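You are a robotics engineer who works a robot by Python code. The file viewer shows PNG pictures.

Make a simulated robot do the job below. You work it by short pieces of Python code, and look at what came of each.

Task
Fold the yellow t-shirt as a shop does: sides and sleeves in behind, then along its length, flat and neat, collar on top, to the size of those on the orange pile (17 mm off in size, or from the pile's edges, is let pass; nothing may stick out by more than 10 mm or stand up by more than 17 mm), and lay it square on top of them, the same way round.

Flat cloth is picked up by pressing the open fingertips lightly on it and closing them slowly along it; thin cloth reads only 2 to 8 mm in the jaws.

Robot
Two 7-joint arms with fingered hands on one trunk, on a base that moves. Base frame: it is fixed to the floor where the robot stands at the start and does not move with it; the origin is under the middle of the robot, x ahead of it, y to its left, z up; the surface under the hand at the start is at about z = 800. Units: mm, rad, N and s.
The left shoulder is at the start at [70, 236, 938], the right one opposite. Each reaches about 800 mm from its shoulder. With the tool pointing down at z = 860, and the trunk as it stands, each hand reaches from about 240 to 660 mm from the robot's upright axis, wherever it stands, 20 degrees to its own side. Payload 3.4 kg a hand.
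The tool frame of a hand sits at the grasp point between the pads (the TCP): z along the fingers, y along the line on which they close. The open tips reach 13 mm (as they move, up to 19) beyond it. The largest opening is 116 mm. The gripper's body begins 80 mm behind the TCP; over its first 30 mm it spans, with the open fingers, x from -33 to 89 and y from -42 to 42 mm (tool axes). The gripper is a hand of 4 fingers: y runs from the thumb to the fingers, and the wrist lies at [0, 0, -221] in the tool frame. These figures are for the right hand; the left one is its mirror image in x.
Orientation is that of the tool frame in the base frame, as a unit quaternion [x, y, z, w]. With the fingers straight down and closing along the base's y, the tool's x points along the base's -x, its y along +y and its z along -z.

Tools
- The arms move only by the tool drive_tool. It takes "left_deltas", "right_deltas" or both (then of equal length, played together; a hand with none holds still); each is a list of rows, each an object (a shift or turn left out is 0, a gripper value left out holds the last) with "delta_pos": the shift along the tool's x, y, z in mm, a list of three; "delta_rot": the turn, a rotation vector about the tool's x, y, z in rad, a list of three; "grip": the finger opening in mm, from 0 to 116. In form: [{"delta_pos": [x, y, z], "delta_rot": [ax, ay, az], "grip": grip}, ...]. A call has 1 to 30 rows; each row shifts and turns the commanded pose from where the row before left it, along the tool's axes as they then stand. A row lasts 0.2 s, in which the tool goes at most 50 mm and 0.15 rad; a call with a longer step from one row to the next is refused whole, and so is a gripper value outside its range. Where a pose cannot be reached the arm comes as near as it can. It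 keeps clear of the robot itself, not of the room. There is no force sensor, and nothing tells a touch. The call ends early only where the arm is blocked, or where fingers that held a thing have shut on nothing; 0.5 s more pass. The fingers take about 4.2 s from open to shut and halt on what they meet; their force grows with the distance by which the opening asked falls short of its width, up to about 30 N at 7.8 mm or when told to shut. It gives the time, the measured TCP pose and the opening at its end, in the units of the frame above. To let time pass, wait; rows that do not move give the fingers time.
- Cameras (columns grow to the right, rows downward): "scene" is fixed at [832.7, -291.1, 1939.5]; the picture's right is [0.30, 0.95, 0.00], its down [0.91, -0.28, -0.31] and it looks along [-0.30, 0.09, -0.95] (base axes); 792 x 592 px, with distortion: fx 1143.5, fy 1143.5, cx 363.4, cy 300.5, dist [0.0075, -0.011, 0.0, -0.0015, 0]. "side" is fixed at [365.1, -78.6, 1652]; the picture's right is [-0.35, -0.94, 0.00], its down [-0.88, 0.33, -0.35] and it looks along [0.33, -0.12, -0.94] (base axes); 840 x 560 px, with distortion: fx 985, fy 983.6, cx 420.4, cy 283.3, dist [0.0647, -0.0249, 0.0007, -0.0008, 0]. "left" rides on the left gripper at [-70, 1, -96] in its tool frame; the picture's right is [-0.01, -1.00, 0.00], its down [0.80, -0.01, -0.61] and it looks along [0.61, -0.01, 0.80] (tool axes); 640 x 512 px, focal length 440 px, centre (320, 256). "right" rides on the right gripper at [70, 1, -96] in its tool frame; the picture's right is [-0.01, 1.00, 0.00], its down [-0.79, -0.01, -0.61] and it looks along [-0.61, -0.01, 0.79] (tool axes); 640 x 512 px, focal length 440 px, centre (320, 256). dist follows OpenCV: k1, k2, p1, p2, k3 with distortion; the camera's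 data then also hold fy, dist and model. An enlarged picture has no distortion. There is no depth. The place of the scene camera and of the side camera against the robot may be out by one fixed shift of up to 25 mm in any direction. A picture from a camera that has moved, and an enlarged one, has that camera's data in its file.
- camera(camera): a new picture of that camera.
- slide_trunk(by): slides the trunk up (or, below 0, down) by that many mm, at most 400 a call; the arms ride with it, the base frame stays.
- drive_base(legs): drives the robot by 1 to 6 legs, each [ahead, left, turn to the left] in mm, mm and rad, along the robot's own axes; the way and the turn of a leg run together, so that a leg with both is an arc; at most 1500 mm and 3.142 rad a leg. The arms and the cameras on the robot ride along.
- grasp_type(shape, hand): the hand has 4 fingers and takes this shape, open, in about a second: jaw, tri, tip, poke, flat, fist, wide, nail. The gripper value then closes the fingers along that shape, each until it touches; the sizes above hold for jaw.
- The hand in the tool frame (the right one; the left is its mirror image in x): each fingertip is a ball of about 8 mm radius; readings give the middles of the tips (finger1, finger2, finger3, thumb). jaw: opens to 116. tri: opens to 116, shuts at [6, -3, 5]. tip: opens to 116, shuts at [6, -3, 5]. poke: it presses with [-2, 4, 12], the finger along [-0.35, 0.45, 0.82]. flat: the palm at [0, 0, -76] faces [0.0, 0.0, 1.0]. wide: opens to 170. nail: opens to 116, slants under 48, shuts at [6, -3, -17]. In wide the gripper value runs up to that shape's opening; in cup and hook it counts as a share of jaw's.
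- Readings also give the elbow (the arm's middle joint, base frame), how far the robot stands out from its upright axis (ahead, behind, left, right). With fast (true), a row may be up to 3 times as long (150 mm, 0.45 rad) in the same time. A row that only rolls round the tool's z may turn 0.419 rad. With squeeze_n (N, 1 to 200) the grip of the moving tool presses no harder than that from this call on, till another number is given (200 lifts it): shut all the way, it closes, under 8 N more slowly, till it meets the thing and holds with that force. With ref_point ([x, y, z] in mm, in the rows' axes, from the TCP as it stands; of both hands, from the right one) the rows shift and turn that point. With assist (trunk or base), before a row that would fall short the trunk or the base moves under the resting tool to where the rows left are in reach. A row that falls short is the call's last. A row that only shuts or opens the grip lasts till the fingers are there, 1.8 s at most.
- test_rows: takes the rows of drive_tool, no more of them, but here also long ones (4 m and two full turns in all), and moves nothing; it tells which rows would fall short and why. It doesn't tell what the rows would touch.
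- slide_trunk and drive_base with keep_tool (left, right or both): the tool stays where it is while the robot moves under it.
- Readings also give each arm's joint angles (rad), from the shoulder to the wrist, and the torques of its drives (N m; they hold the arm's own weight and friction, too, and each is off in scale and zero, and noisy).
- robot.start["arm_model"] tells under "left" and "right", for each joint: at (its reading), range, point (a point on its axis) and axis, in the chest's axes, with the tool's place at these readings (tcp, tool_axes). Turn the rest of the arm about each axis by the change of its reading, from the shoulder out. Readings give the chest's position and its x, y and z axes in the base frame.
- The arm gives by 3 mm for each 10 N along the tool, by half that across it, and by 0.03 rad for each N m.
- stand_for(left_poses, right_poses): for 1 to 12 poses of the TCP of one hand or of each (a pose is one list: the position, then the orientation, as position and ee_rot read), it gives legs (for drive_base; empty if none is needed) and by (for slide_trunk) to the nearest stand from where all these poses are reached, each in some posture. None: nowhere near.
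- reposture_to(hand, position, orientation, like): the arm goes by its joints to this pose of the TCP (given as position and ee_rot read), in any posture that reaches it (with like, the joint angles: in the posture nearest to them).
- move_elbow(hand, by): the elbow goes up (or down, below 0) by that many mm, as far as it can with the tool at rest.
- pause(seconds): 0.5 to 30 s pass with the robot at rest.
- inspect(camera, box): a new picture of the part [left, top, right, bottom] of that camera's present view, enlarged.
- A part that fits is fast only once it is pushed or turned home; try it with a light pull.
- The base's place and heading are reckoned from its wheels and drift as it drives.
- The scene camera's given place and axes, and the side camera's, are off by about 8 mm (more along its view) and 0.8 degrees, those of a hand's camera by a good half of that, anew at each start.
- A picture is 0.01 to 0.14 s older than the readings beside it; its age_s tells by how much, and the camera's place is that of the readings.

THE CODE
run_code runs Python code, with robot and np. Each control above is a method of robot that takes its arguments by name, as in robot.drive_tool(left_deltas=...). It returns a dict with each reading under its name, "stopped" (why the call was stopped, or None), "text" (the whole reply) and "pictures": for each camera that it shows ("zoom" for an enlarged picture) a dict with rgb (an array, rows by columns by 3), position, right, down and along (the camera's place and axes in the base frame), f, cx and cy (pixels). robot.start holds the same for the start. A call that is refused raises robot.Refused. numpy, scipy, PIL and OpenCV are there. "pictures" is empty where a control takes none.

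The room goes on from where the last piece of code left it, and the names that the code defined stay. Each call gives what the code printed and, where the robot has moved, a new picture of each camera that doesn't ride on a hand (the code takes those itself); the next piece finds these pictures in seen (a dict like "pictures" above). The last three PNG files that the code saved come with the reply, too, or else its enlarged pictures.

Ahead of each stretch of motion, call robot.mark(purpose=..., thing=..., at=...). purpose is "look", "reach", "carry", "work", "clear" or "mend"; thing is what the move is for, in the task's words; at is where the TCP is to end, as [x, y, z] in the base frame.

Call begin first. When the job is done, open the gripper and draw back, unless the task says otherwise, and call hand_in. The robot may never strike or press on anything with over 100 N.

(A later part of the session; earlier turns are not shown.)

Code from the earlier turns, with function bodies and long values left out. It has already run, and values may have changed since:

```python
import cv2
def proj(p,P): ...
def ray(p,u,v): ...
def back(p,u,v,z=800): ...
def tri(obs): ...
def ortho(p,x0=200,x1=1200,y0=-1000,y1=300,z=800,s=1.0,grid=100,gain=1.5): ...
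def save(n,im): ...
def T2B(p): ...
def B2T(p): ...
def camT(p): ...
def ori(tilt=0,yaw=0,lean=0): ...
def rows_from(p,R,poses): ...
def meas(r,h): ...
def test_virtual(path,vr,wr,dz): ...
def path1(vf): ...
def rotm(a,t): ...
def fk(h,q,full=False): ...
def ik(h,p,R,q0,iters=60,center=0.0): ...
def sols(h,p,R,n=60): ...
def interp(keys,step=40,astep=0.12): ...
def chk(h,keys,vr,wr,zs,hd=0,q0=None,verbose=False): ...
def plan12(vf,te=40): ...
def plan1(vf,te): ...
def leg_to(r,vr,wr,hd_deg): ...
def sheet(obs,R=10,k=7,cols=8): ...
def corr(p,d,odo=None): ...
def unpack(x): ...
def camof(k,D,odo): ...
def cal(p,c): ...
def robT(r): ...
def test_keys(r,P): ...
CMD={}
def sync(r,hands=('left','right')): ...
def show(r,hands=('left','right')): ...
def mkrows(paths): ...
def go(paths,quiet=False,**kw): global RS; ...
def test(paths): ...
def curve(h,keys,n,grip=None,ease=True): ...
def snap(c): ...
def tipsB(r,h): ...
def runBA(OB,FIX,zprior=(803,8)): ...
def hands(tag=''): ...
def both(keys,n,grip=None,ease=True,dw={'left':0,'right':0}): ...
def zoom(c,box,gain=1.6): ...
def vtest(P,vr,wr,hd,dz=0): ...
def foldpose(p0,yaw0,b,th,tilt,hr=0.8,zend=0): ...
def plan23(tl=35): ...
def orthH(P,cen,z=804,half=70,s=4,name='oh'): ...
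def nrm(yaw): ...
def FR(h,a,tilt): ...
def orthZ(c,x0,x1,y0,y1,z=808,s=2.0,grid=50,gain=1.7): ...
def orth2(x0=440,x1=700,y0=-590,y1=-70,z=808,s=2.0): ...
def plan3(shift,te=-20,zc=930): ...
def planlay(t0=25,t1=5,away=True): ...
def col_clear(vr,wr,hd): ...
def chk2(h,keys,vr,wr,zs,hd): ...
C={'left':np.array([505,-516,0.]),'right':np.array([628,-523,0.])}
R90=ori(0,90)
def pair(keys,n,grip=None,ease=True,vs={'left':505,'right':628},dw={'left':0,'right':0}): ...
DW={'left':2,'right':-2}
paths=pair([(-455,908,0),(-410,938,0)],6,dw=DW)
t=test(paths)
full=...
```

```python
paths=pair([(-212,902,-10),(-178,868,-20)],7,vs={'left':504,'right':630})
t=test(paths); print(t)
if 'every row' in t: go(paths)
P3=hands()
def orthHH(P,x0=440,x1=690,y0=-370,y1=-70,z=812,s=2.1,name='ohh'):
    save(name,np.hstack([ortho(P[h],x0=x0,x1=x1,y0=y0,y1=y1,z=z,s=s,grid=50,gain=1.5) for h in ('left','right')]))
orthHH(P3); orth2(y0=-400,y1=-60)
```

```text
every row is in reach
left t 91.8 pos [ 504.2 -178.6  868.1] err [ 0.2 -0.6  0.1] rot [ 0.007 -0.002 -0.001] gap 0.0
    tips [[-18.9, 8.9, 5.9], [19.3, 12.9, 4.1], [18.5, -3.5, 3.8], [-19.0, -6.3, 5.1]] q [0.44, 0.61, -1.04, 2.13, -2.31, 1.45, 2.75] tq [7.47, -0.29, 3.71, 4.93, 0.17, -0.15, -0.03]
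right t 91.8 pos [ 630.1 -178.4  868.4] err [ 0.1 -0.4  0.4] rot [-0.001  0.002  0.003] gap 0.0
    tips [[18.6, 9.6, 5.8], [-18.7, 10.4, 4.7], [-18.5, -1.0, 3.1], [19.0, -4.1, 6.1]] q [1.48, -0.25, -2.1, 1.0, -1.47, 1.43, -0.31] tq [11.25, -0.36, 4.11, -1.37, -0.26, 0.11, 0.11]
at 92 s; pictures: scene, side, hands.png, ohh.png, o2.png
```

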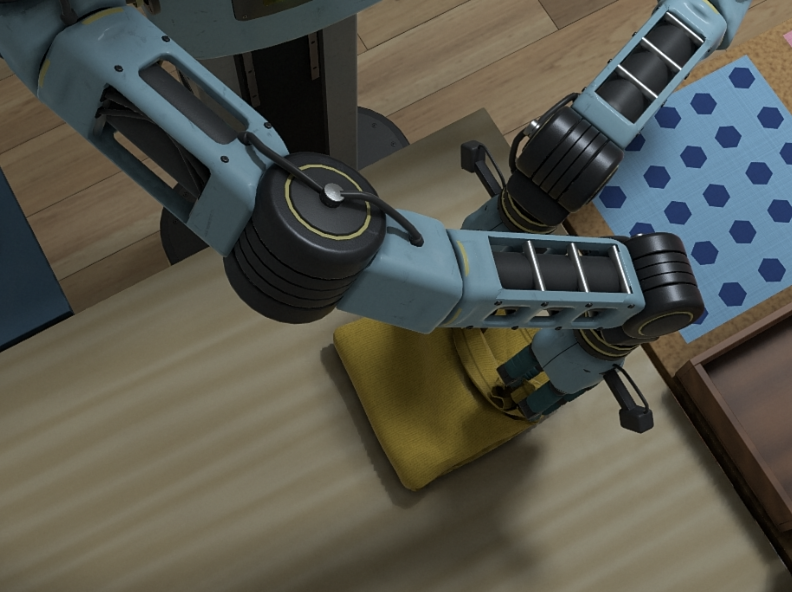

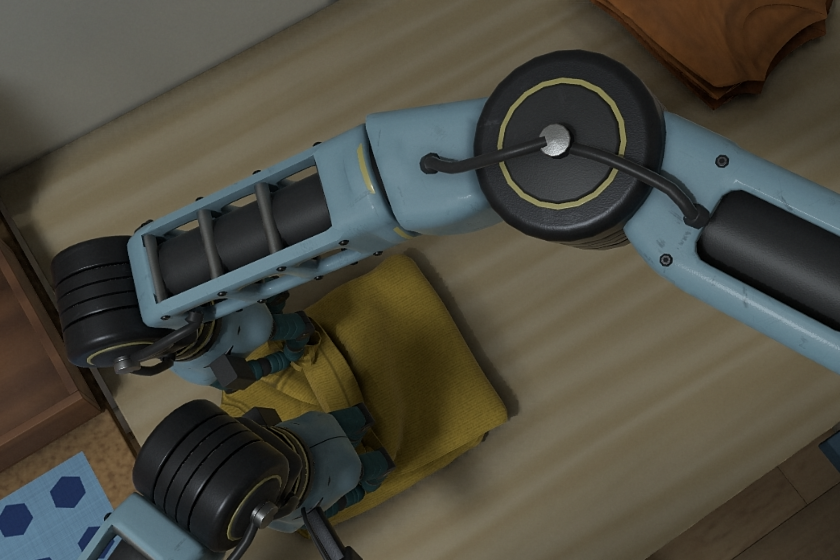

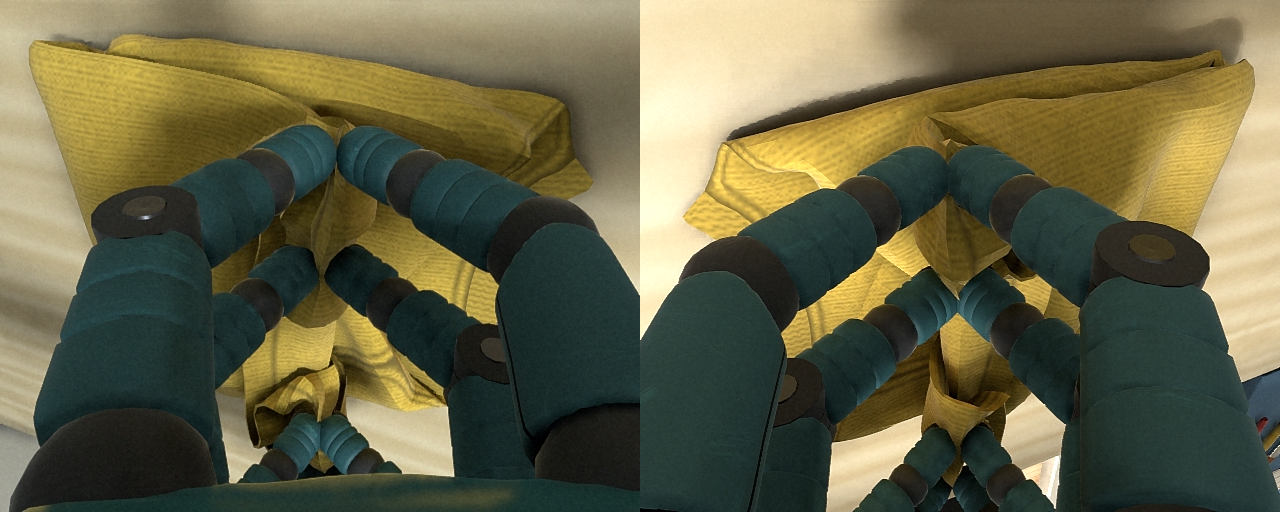

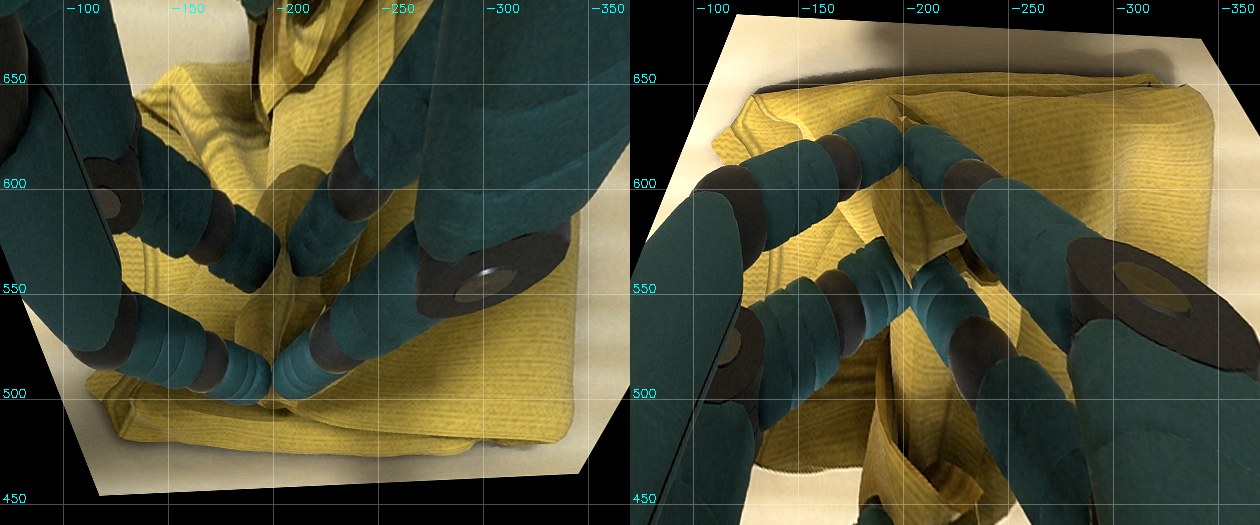

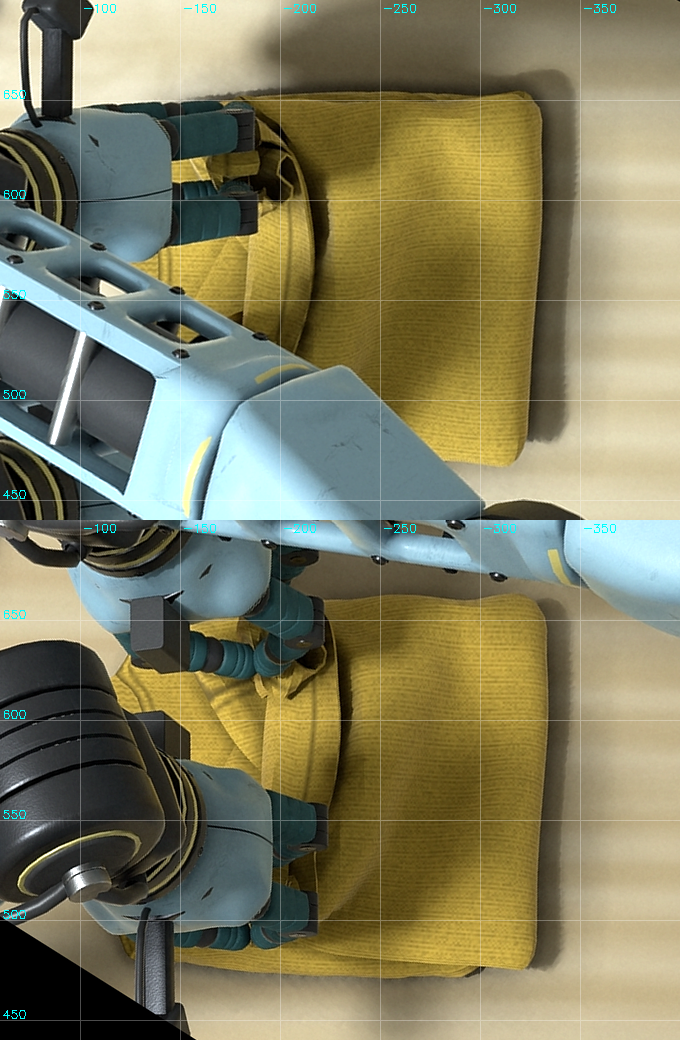

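```python
robot.mark(purpose='clear',thing='yellow t-shirt, let go of the hem',at=T2B([505,-175,870]).tolist())
paths={h:[(CMD[h][0]+[0,dw,dz],ori(t,90),50) for dw,dz,t in ((1,0,-20),(3,-1,-20),(5,-2,-19),(7,-2,-17),(8,-1,-15),(8,0,-12),(7,2,-9),(5,4,-6),(3,6,-3))] for h in C}
t=test(paths); print(t)
if 'every row' in t: go(paths)
P3=hands(); orthHH(P3,z=822); orth2(y0=-400,y1=-60,z=820)
```

```text
every row is in reach
left t 95.0 pos [ 503.7 -176.4  874.1] err [-0.3 -1.4  0.1] rot [ 0.004 -0.001 -0.002] gap 50.6
    tips [[-18.0, 33.1, 5.1], [18.7, 33.2, 4.1], [19.1, -32.9, 3.8], [-19.3, -32.9, 4.0]] q [0.59, 0.42, -1.16, 2.04, -2.4, 1.79, 2.88] tq [8.56, -0.92, 3.74, 4.71, 0.05, 0.07, -0.06]
right t 95.0 pos [ 629.3 -176.1  874. ] err [-0.7 -1.1  0. ] rot [-0.    -0.002 -0.   ] gap 50.4
    tips [[19.1, 32.8, 5.5], [-18.6, 32.6, 3.9], [-19.8, -33.3, 4.0], [18.7, -33.4, 5.1]] q [1.54, 0.02, -2.02, 1.33, -1.51, 1.17, -0.26] tq [11.15, -0.95, 5.63, -1.06, -0.05, -0.01, 0.03]
at 95 s; pictures: scene, side, hands.png, ohh.png, o2.png
```

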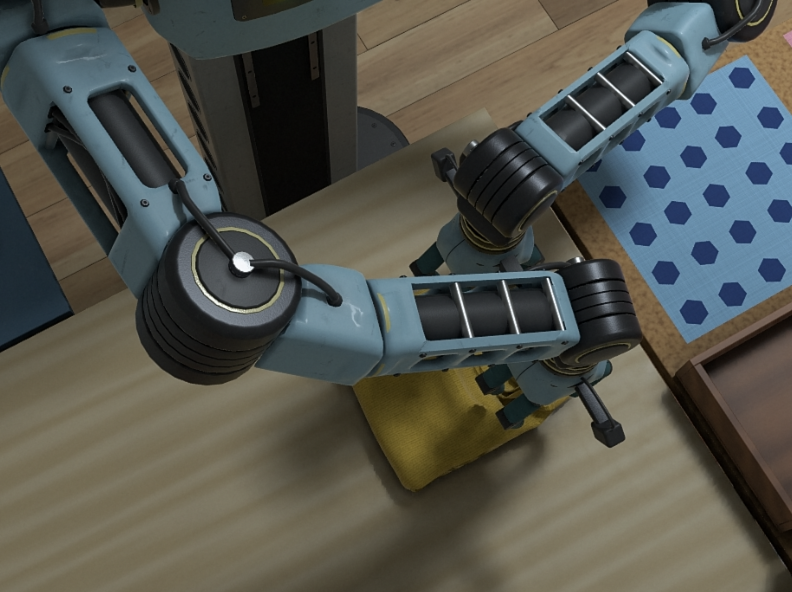

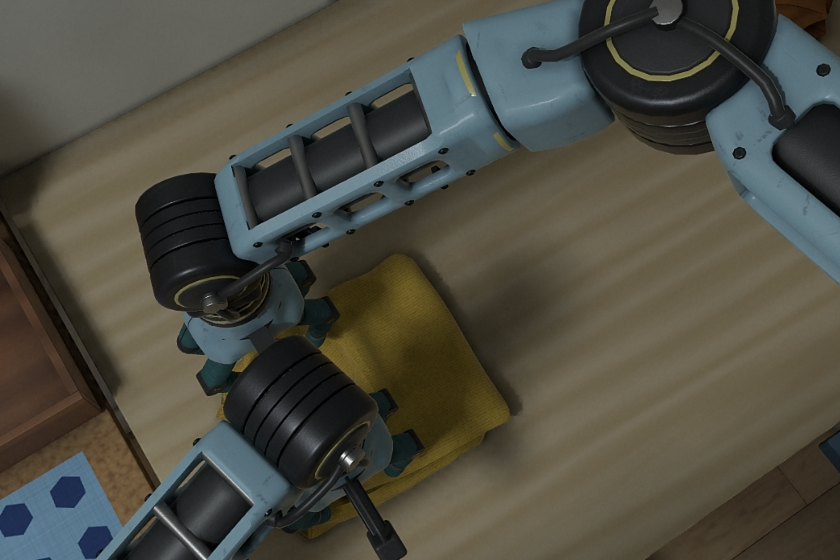

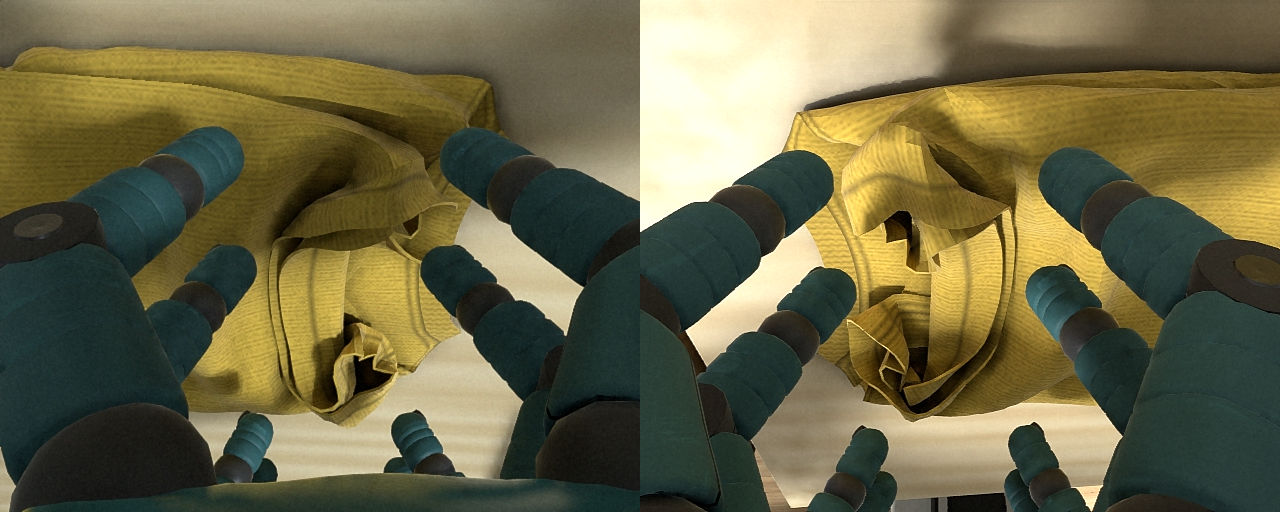

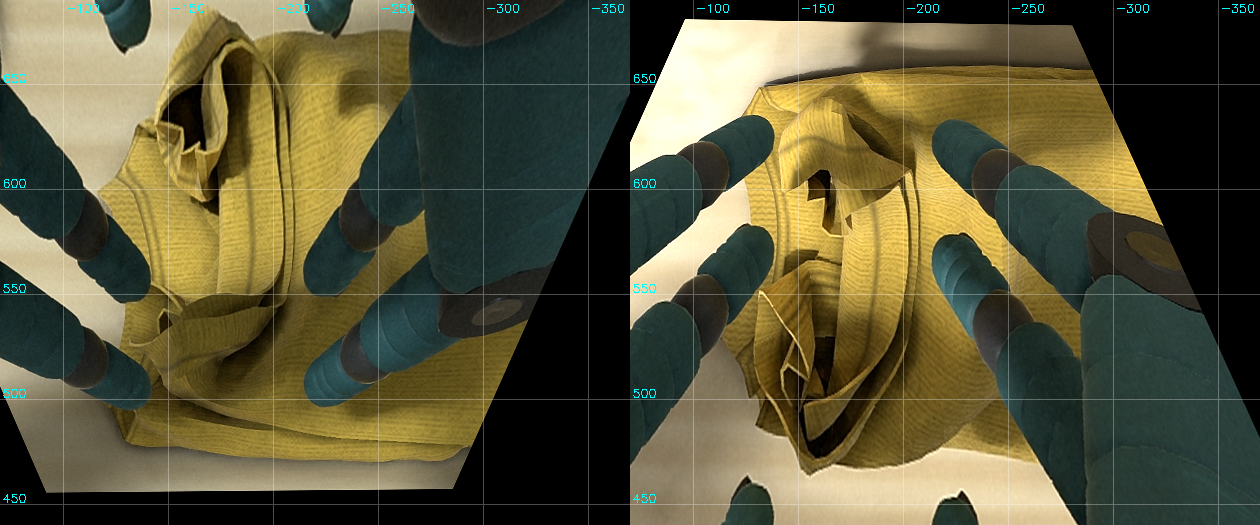

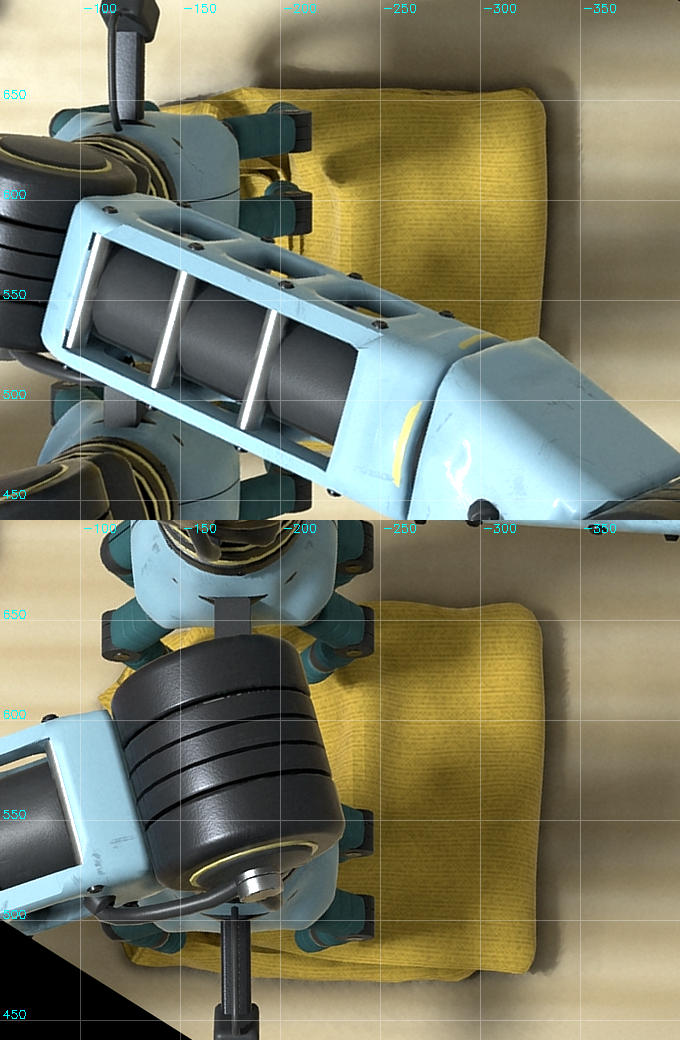

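```python
zl,il=zoom('left',[210,100,510,440],1.7); zr,ir=zoom('right',[150,90,450,430],1.2)
save('zl',il);save('zr',ir)
def pile_stereo(pa_,pb_,pts,zs=np.arange(800,872,1.0),half=7):
    ga=cv2.cvtColor(pa_['rgb'],cv2.COLOR_RGB2GRAY).astype(np.float32); gb=cv2.cvtColor(pb_['rgb'],cv2.COLOR_RGB2GRAY).astype(np.float32); out=[]
    g=np.arange(-half,half+.1,0.5); X,Y=np.meshgrid(g,g)
    for v,w in pts:
        sc=[]
        for z in zs:
            Q=np.stack([X+v,Y+w,np.full_like(X,z)],-1); ab=[]
            for p,gg in ((pa_,ga),(pb_,gb)):
                uv=np.nan_to_num(proj(p,Q)).astype(np.float32); a=cv2.remap(gg,uv[...,0],uv[...,1],cv2.INTER_LINEAR); a=cv2.GaussianBlur(a,(0,0),1.0)-cv2.GaussianBlur(a,(0,0),5); ab.append((a-a.mean())/(a.std()+1e-6))
            sc.append((ab[0]*ab[1]).mean())
        out.append((v,w,float(zs[int(np.argmax(sc))]),round(float(max(sc)),2)))
    return out
print(pile_stereo(P3['left'],P3['right'],[(v,w) for v in (560,575) for w in (-225,-205,-185,-150,-130)]))
```

```text
[(560, -225, 864.0, 0.43), (560, -205, 857.0, 0.38), (560, -185, 812.0, 0.37), (560, -150, 865.0, 0.33), (560, -130, 837.0, 0.31), (575, -225, 847.0, 0.67), (575, -205, 854.0, 0.33), (575, -185, 871.0, 0.21), (575, -150, 817.0, 0.51), (575, -130, 801.0, 0.56)]
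at 95 s; pictures: zl.png, zr.png
```

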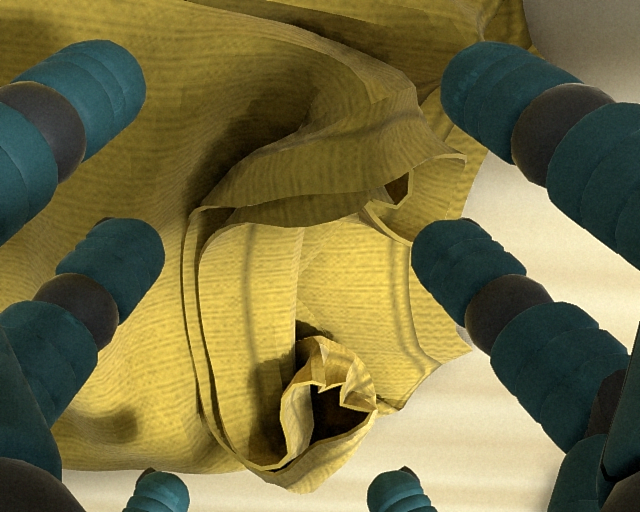

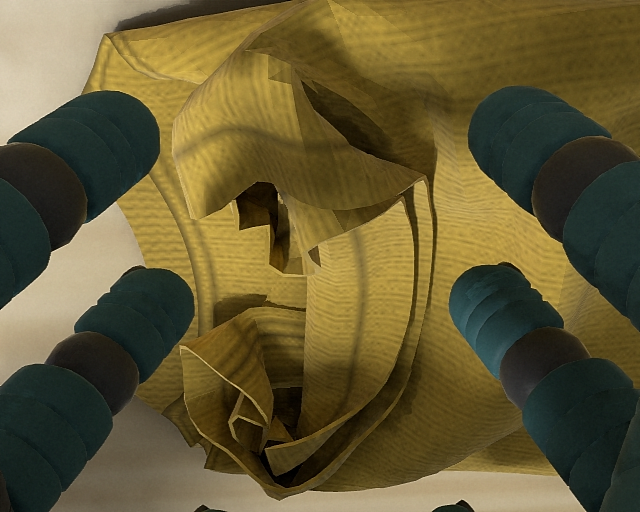

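```python
for nm,a,b in [('far tip',(378,408),(190,217)),('far in',(340,403),(236,200)),('far top',(305,492),(320,212)),('far hemend',(250,462),(426,178)),('near tip',(465,158),(180,347)),('near top',(340,192),(280,497)),('hinge',(300,280),(308,330))]:
    X,e=tri([(zl,*a),(zr,*b)]); print(nm,X.round(0),np.round(e,1))
pl=cal(robot.camera(camera='scene')['pictures']['scene'],'scene')
save('za',zoom('scene',[380,330,600,500],1.8)[1])
```

```text
far tip [ 610. -146.  838.] [0.5 0.5]
far in [ 613. -158.  835.] [1. 1.]
far top [ 625. -173.  859.] [3.3 3.3]
far hemend [ 626. -193.  850.] [5.7 5.7]
near tip [ 535. -127.  807.] [0.1 0.1]
near top [ 518. -164.  854.] [3.3 3.3]
hinge [ 564. -172.  830.] [1.1 1.1]
at 95 s; pictures: za.png
```

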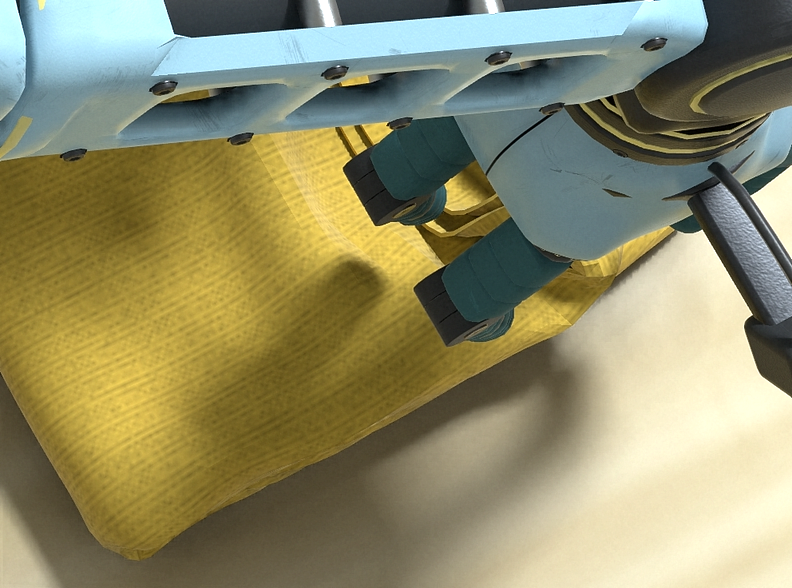

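```python
robot.mark(purpose='mend',thing='yellow t-shirt, straighten the curled hem',at=T2B([504,-174,848]).tolist())
G3={'left':np.array([503,-172,0.]),'right':np.array([633,-173,0.])}
paths={h:[(G3[h]+[0,0,z],R90,56) for z in (868,860,853,848.5)]+[(G3[h]+[0,0,848.5],R90,0)]*3 for h in G3}
t=test(paths); print(t)
if 'every row' in t: go(paths)
P3=hands()
```

```text
every row is in reach
left t 101.6 pos [ 502.6 -173.3  848.8] err [-0.4 -1.3  0.3] rot [-0.002 -0.004 -0.004] gap 0.0
    tips [[-19.2, 5.1, 6.0], [18.7, 5.9, 7.6], [18.3, -8.9, 5.6], [-19.4, -4.3, 4.1]] q [0.57, 0.41, -1.21, 1.98, -2.46, 1.76, 2.87] tq [8.31, -1.44, 3.84, 4.66, -0.02, 0.06, -0.02]
right t 101.6 pos [ 633.1 -174.5  848.7] err [ 0.1 -1.5  0.2] rot [ 0.002 -0.    -0.002] gap 0.0
    tips [[19.3, 6.7, 5.5], [-18.8, 12.0, 5.1], [-18.2, -3.6, 5.0], [19.9, -1.4, 4.9]] q [1.48, 0.03, -2.04, 1.29, -1.53, 1.09, -0.3] tq [11.77, -0.75, 5.46, -0.61, -0.09, -0.12, 0.06]
at 102 s; pictures: scene, side, hands.png
```

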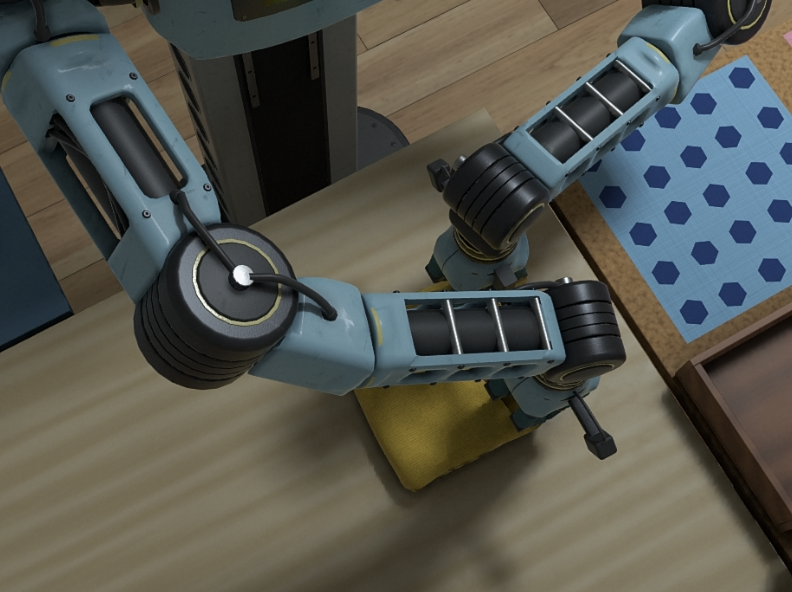

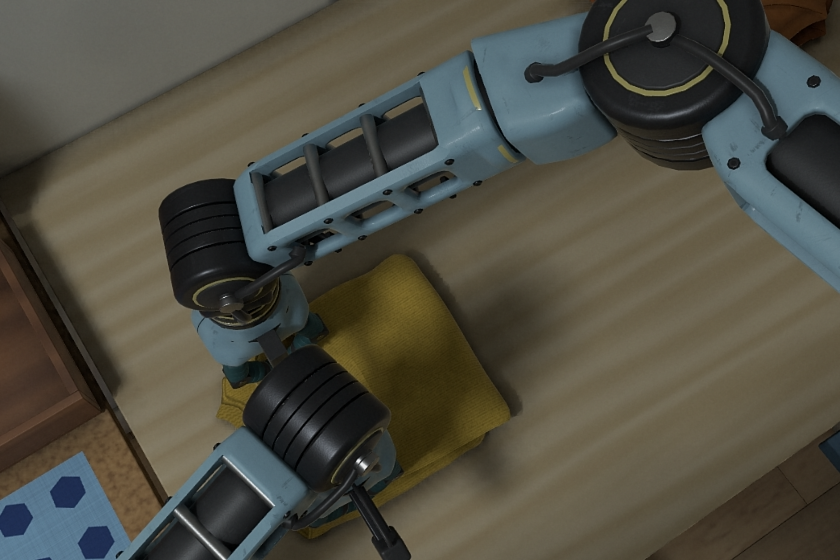

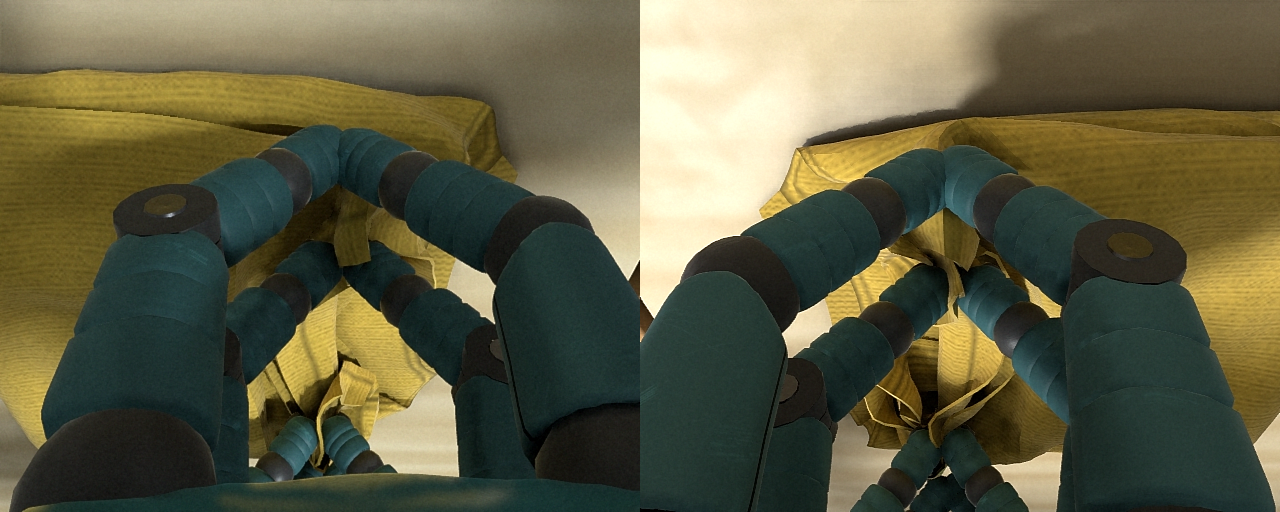

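```python
robot.mark(purpose='work',thing='yellow t-shirt, draw the hem straight over the shoulders',at=T2B([488,-110,850]).tolist())
paths=pair([(-155,856,0),(-128,854,-3)],7,vs={'left':489,'right':646})
t=test(paths); print(t)
if 'every row' in t: go(paths)
P3=hands(); orth2(y0=-400,y1=-20,z=818)
```

```text
every row is in reach
left t 104.9 pos [ 488.4 -129.1  854.2] err [-0.6 -1.1  0.2] rot [ 0.     0.002 -0.002] gap 0.0
    tips [[-19.2, 5.1, 6.0], [18.7, 5.9, 7.6], [18.3, -8.9, 5.6], [-19.4, -4.3, 4.1]] q [0.51, 0.61, -1.15, 2.15, -2.41, 1.7, 2.84] tq [7.25, 0.1, 3.69, 4.61, 0.13, 0.01, -0.03]
right t 104.9 pos [ 645.9 -129.2  854.2] err [-0.1 -1.2  0.2] rot [ 0.    -0.    -0.002] gap 0.0
    tips [[19.3, 6.7, 5.5], [-18.8, 12.0, 5.1], [-18.2, -3.6, 5.0], [19.9, -1.4, 4.9]] q [1.42, -0.19, -2.01, 0.98, -1.48, 1.2, -0.38] tq [12.1, -1.62, 4.66, -1.0, -0.21, -0.16, 0.1]
at 107 s; pictures: scene, side, hands.png, o2.png
```

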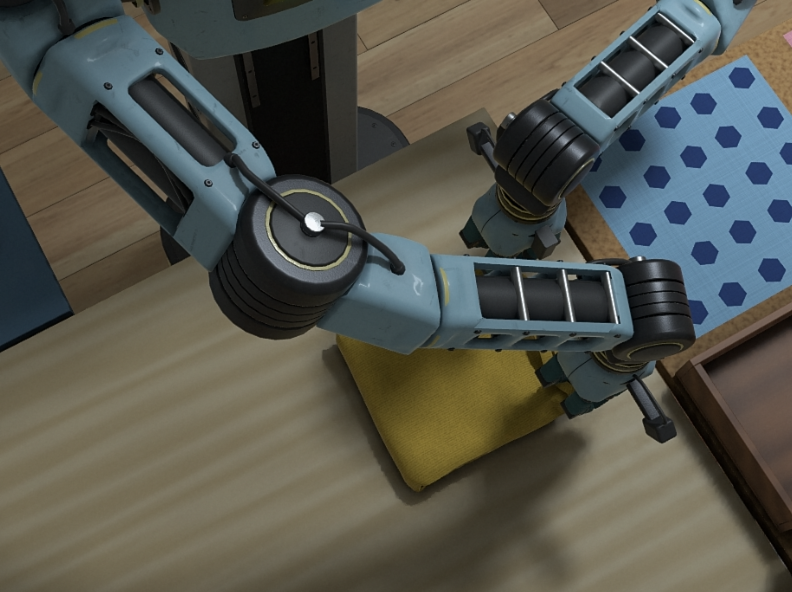

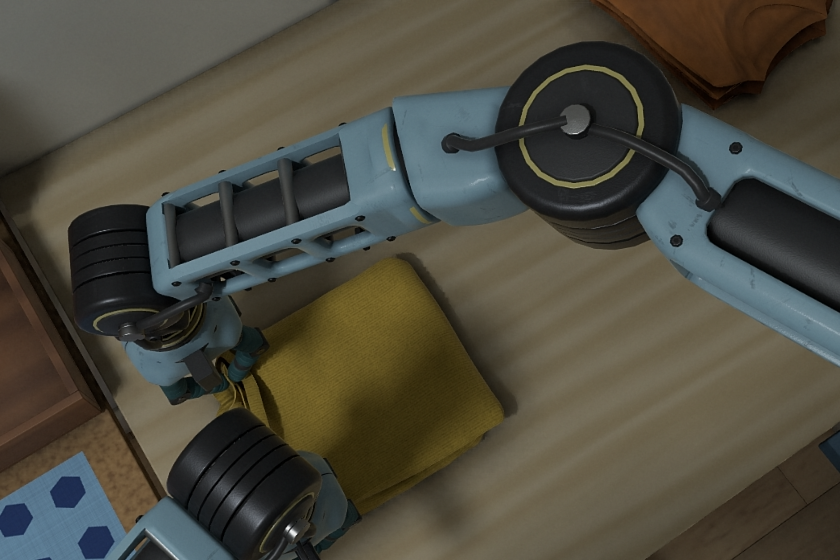

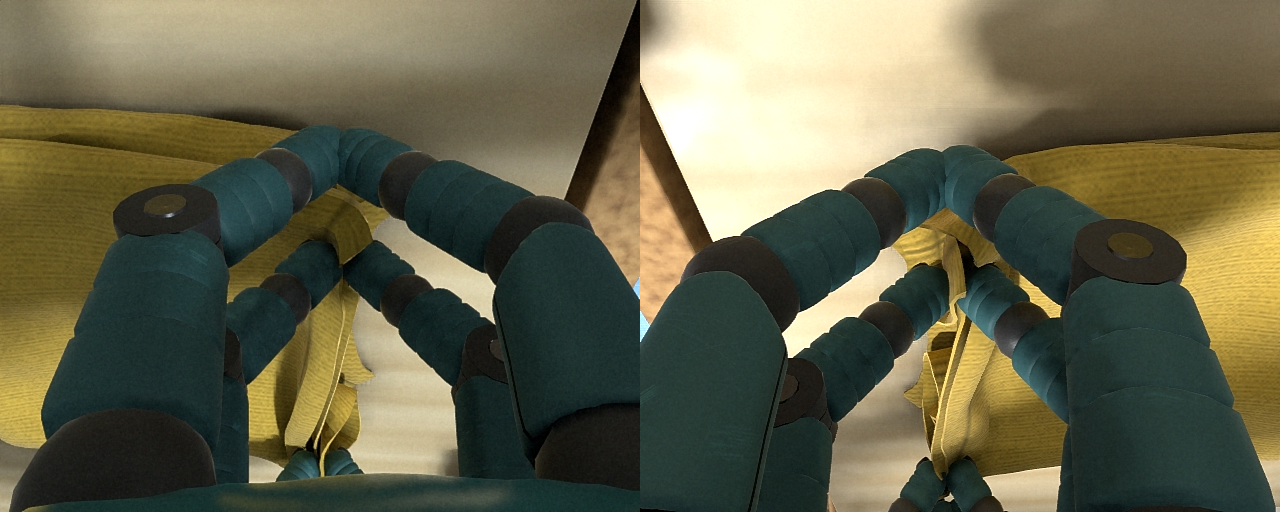

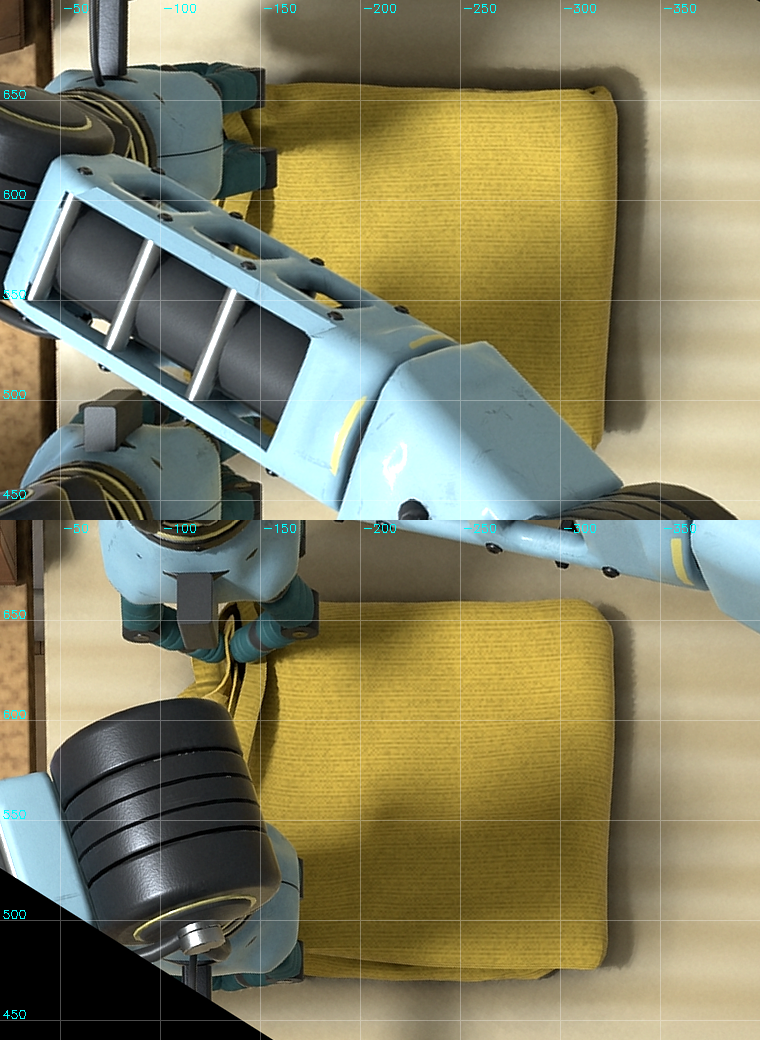

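```python
paths=pair([(-105,850,-2),(-88,845,0)],6,vs={'left':487,'right':646})
t=test(paths); print(t)
if 'every row' in t: go(paths)
P3=hands(); orth2(y0=-400,y1=-20,z=818); orthHH(P3,y0=-300,y1=0,z=806)
```

```text
every row is in reach
left t 111.1 pos [486.5 -89.3 844.8] err [-0.5 -1.3 -0.2] rot [-0.002  0.    -0.002] gap 0.0
    tips [[-19.2, 5.1, 6.0], [18.7, 5.9, 7.6], [18.3, -8.9, 5.6], [-19.4, -4.3, 4.1]] q [0.48, 0.72, -1.14, 2.19, -2.41, 1.68, 2.8] tq [6.67, 0.93, 3.49, 4.46, -0.05, 0.2, 0.04]
right t 111.1 pos [645.6 -89.1 845.1] err [-0.4 -1.1  0.1] rot [-0.006 -0.001 -0.   ] gap 0.0
    tips [[19.3, 6.7, 5.5], [-18.8, 12.0, 5.1], [-18.2, -3.6, 5.0], [19.9, -1.4, 4.9]] q [1.35, -0.33, -1.99, 0.76, -1.48, 1.18, -0.45] tq [11.43, -2.32, 3.94, -0.68, -0.2, -0.24, 0.11]
at 114 s; pictures: scene, side, hands.png, o2.png, ohh.png
```

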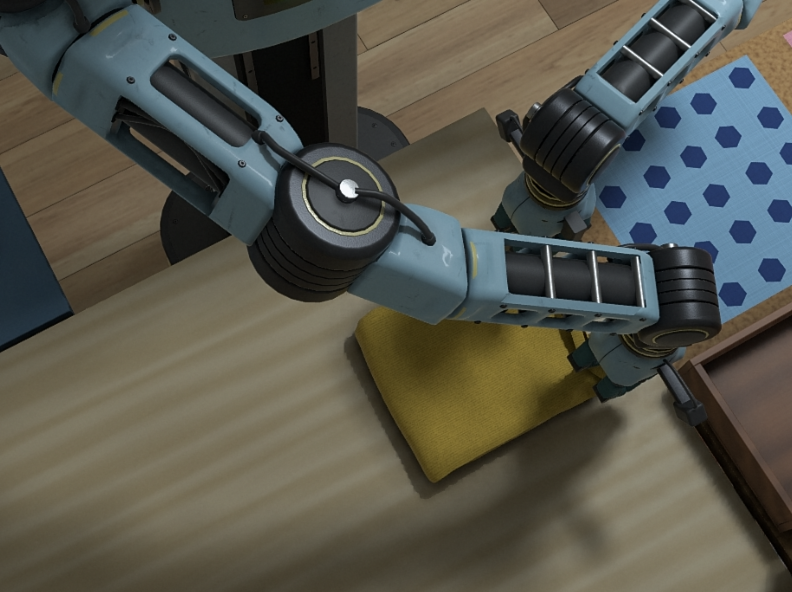

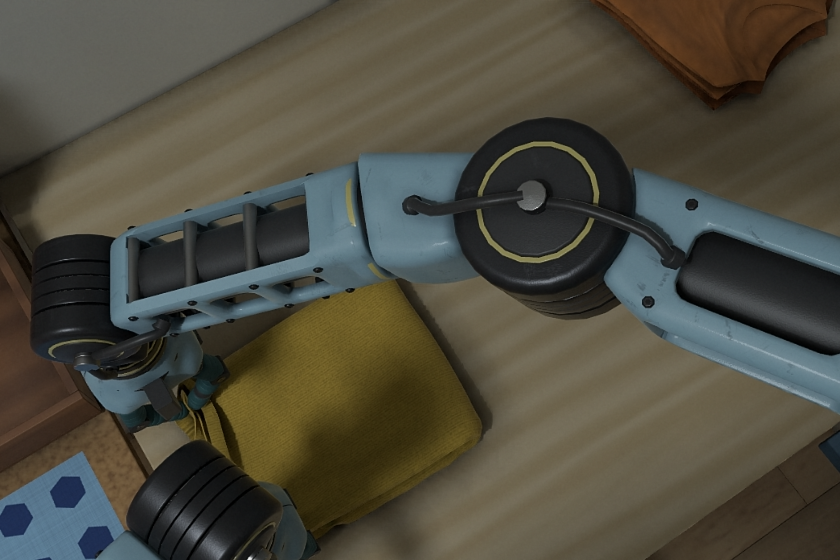

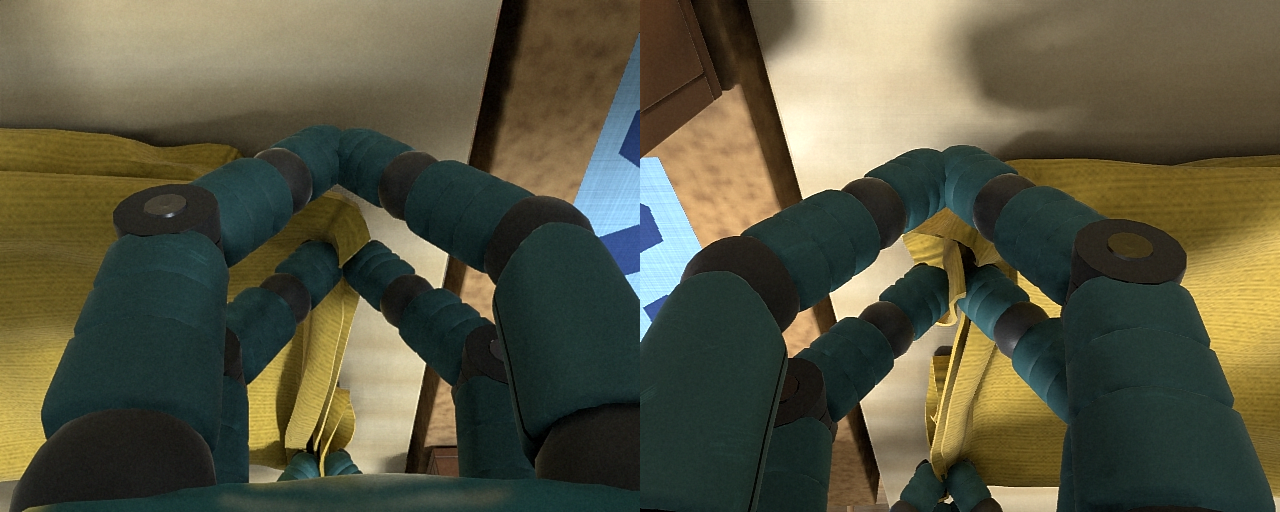

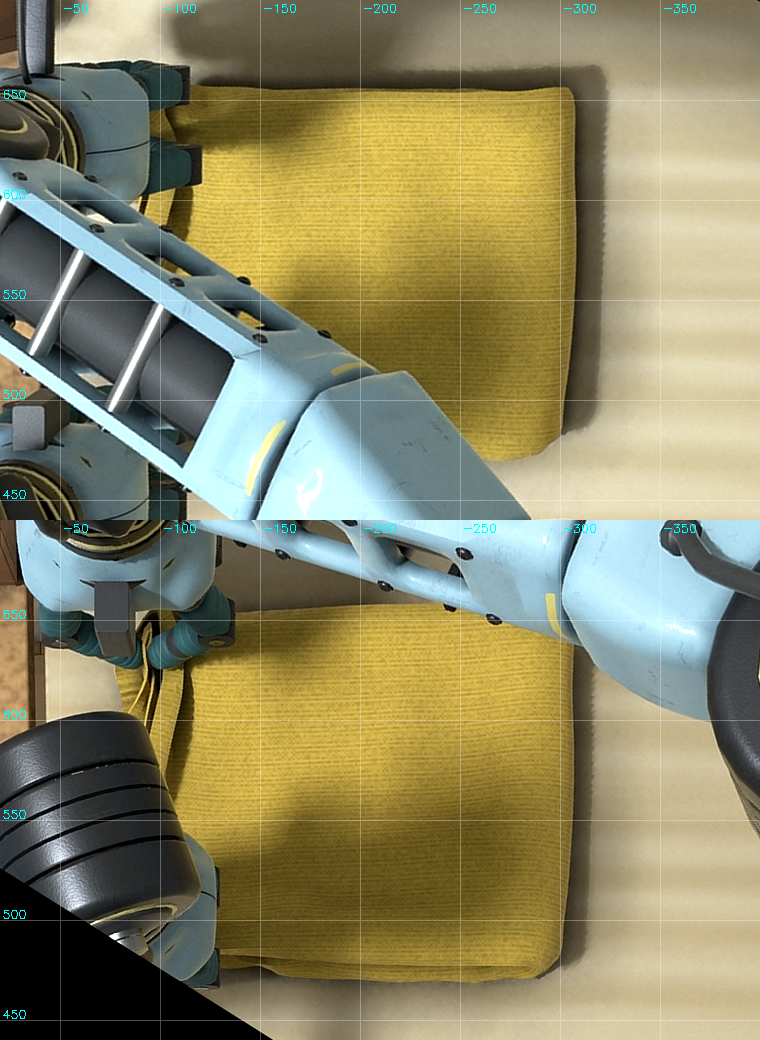

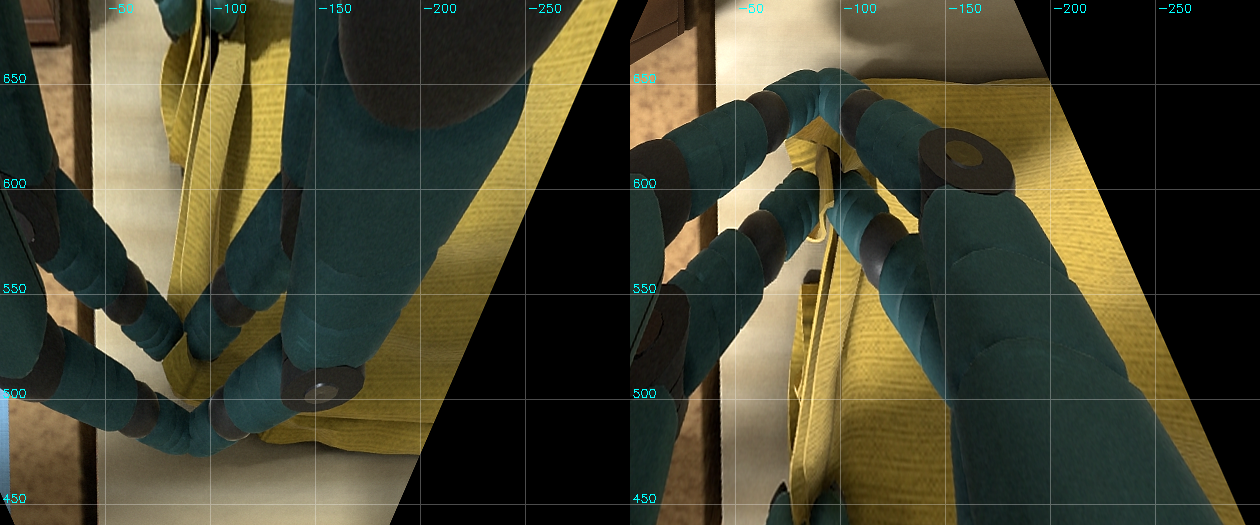

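```python
robot.mark(purpose='clear',thing='yellow t-shirt, let go of the hem',at=T2B([490,-85,862]).tolist())
paths={}
for h,v,dw in (('left',487,-3),('right',644,1)):
    paths[h]=[([v,w+dw,z],R90,g) for w,z,g in ((-85,843,0),(-80,839,0),(-76,835,0),(-75,833,0),(-75,833,24),(-73,833,24),(-70,833,24),(-66,833,24),(-63,834,24),(-62,840,24),(-64,852,24),(-70,866,24))]
t=test(paths); print(t)
if 'every row' in t: go(paths)
P3=hands(); orth2(y0=-400,y1=-20,z=818)
```

```text
right hand would fall short: row 8, 9 (row 8: the arm would meet the robot's body; short by 4.0 mm and 0.0 rad; another posture of the arm reaches the last pose; with assist the robot looks for a place from which the rows are in reach)
at 116 s; pictures: scene, side, hands.png, o2.png
```

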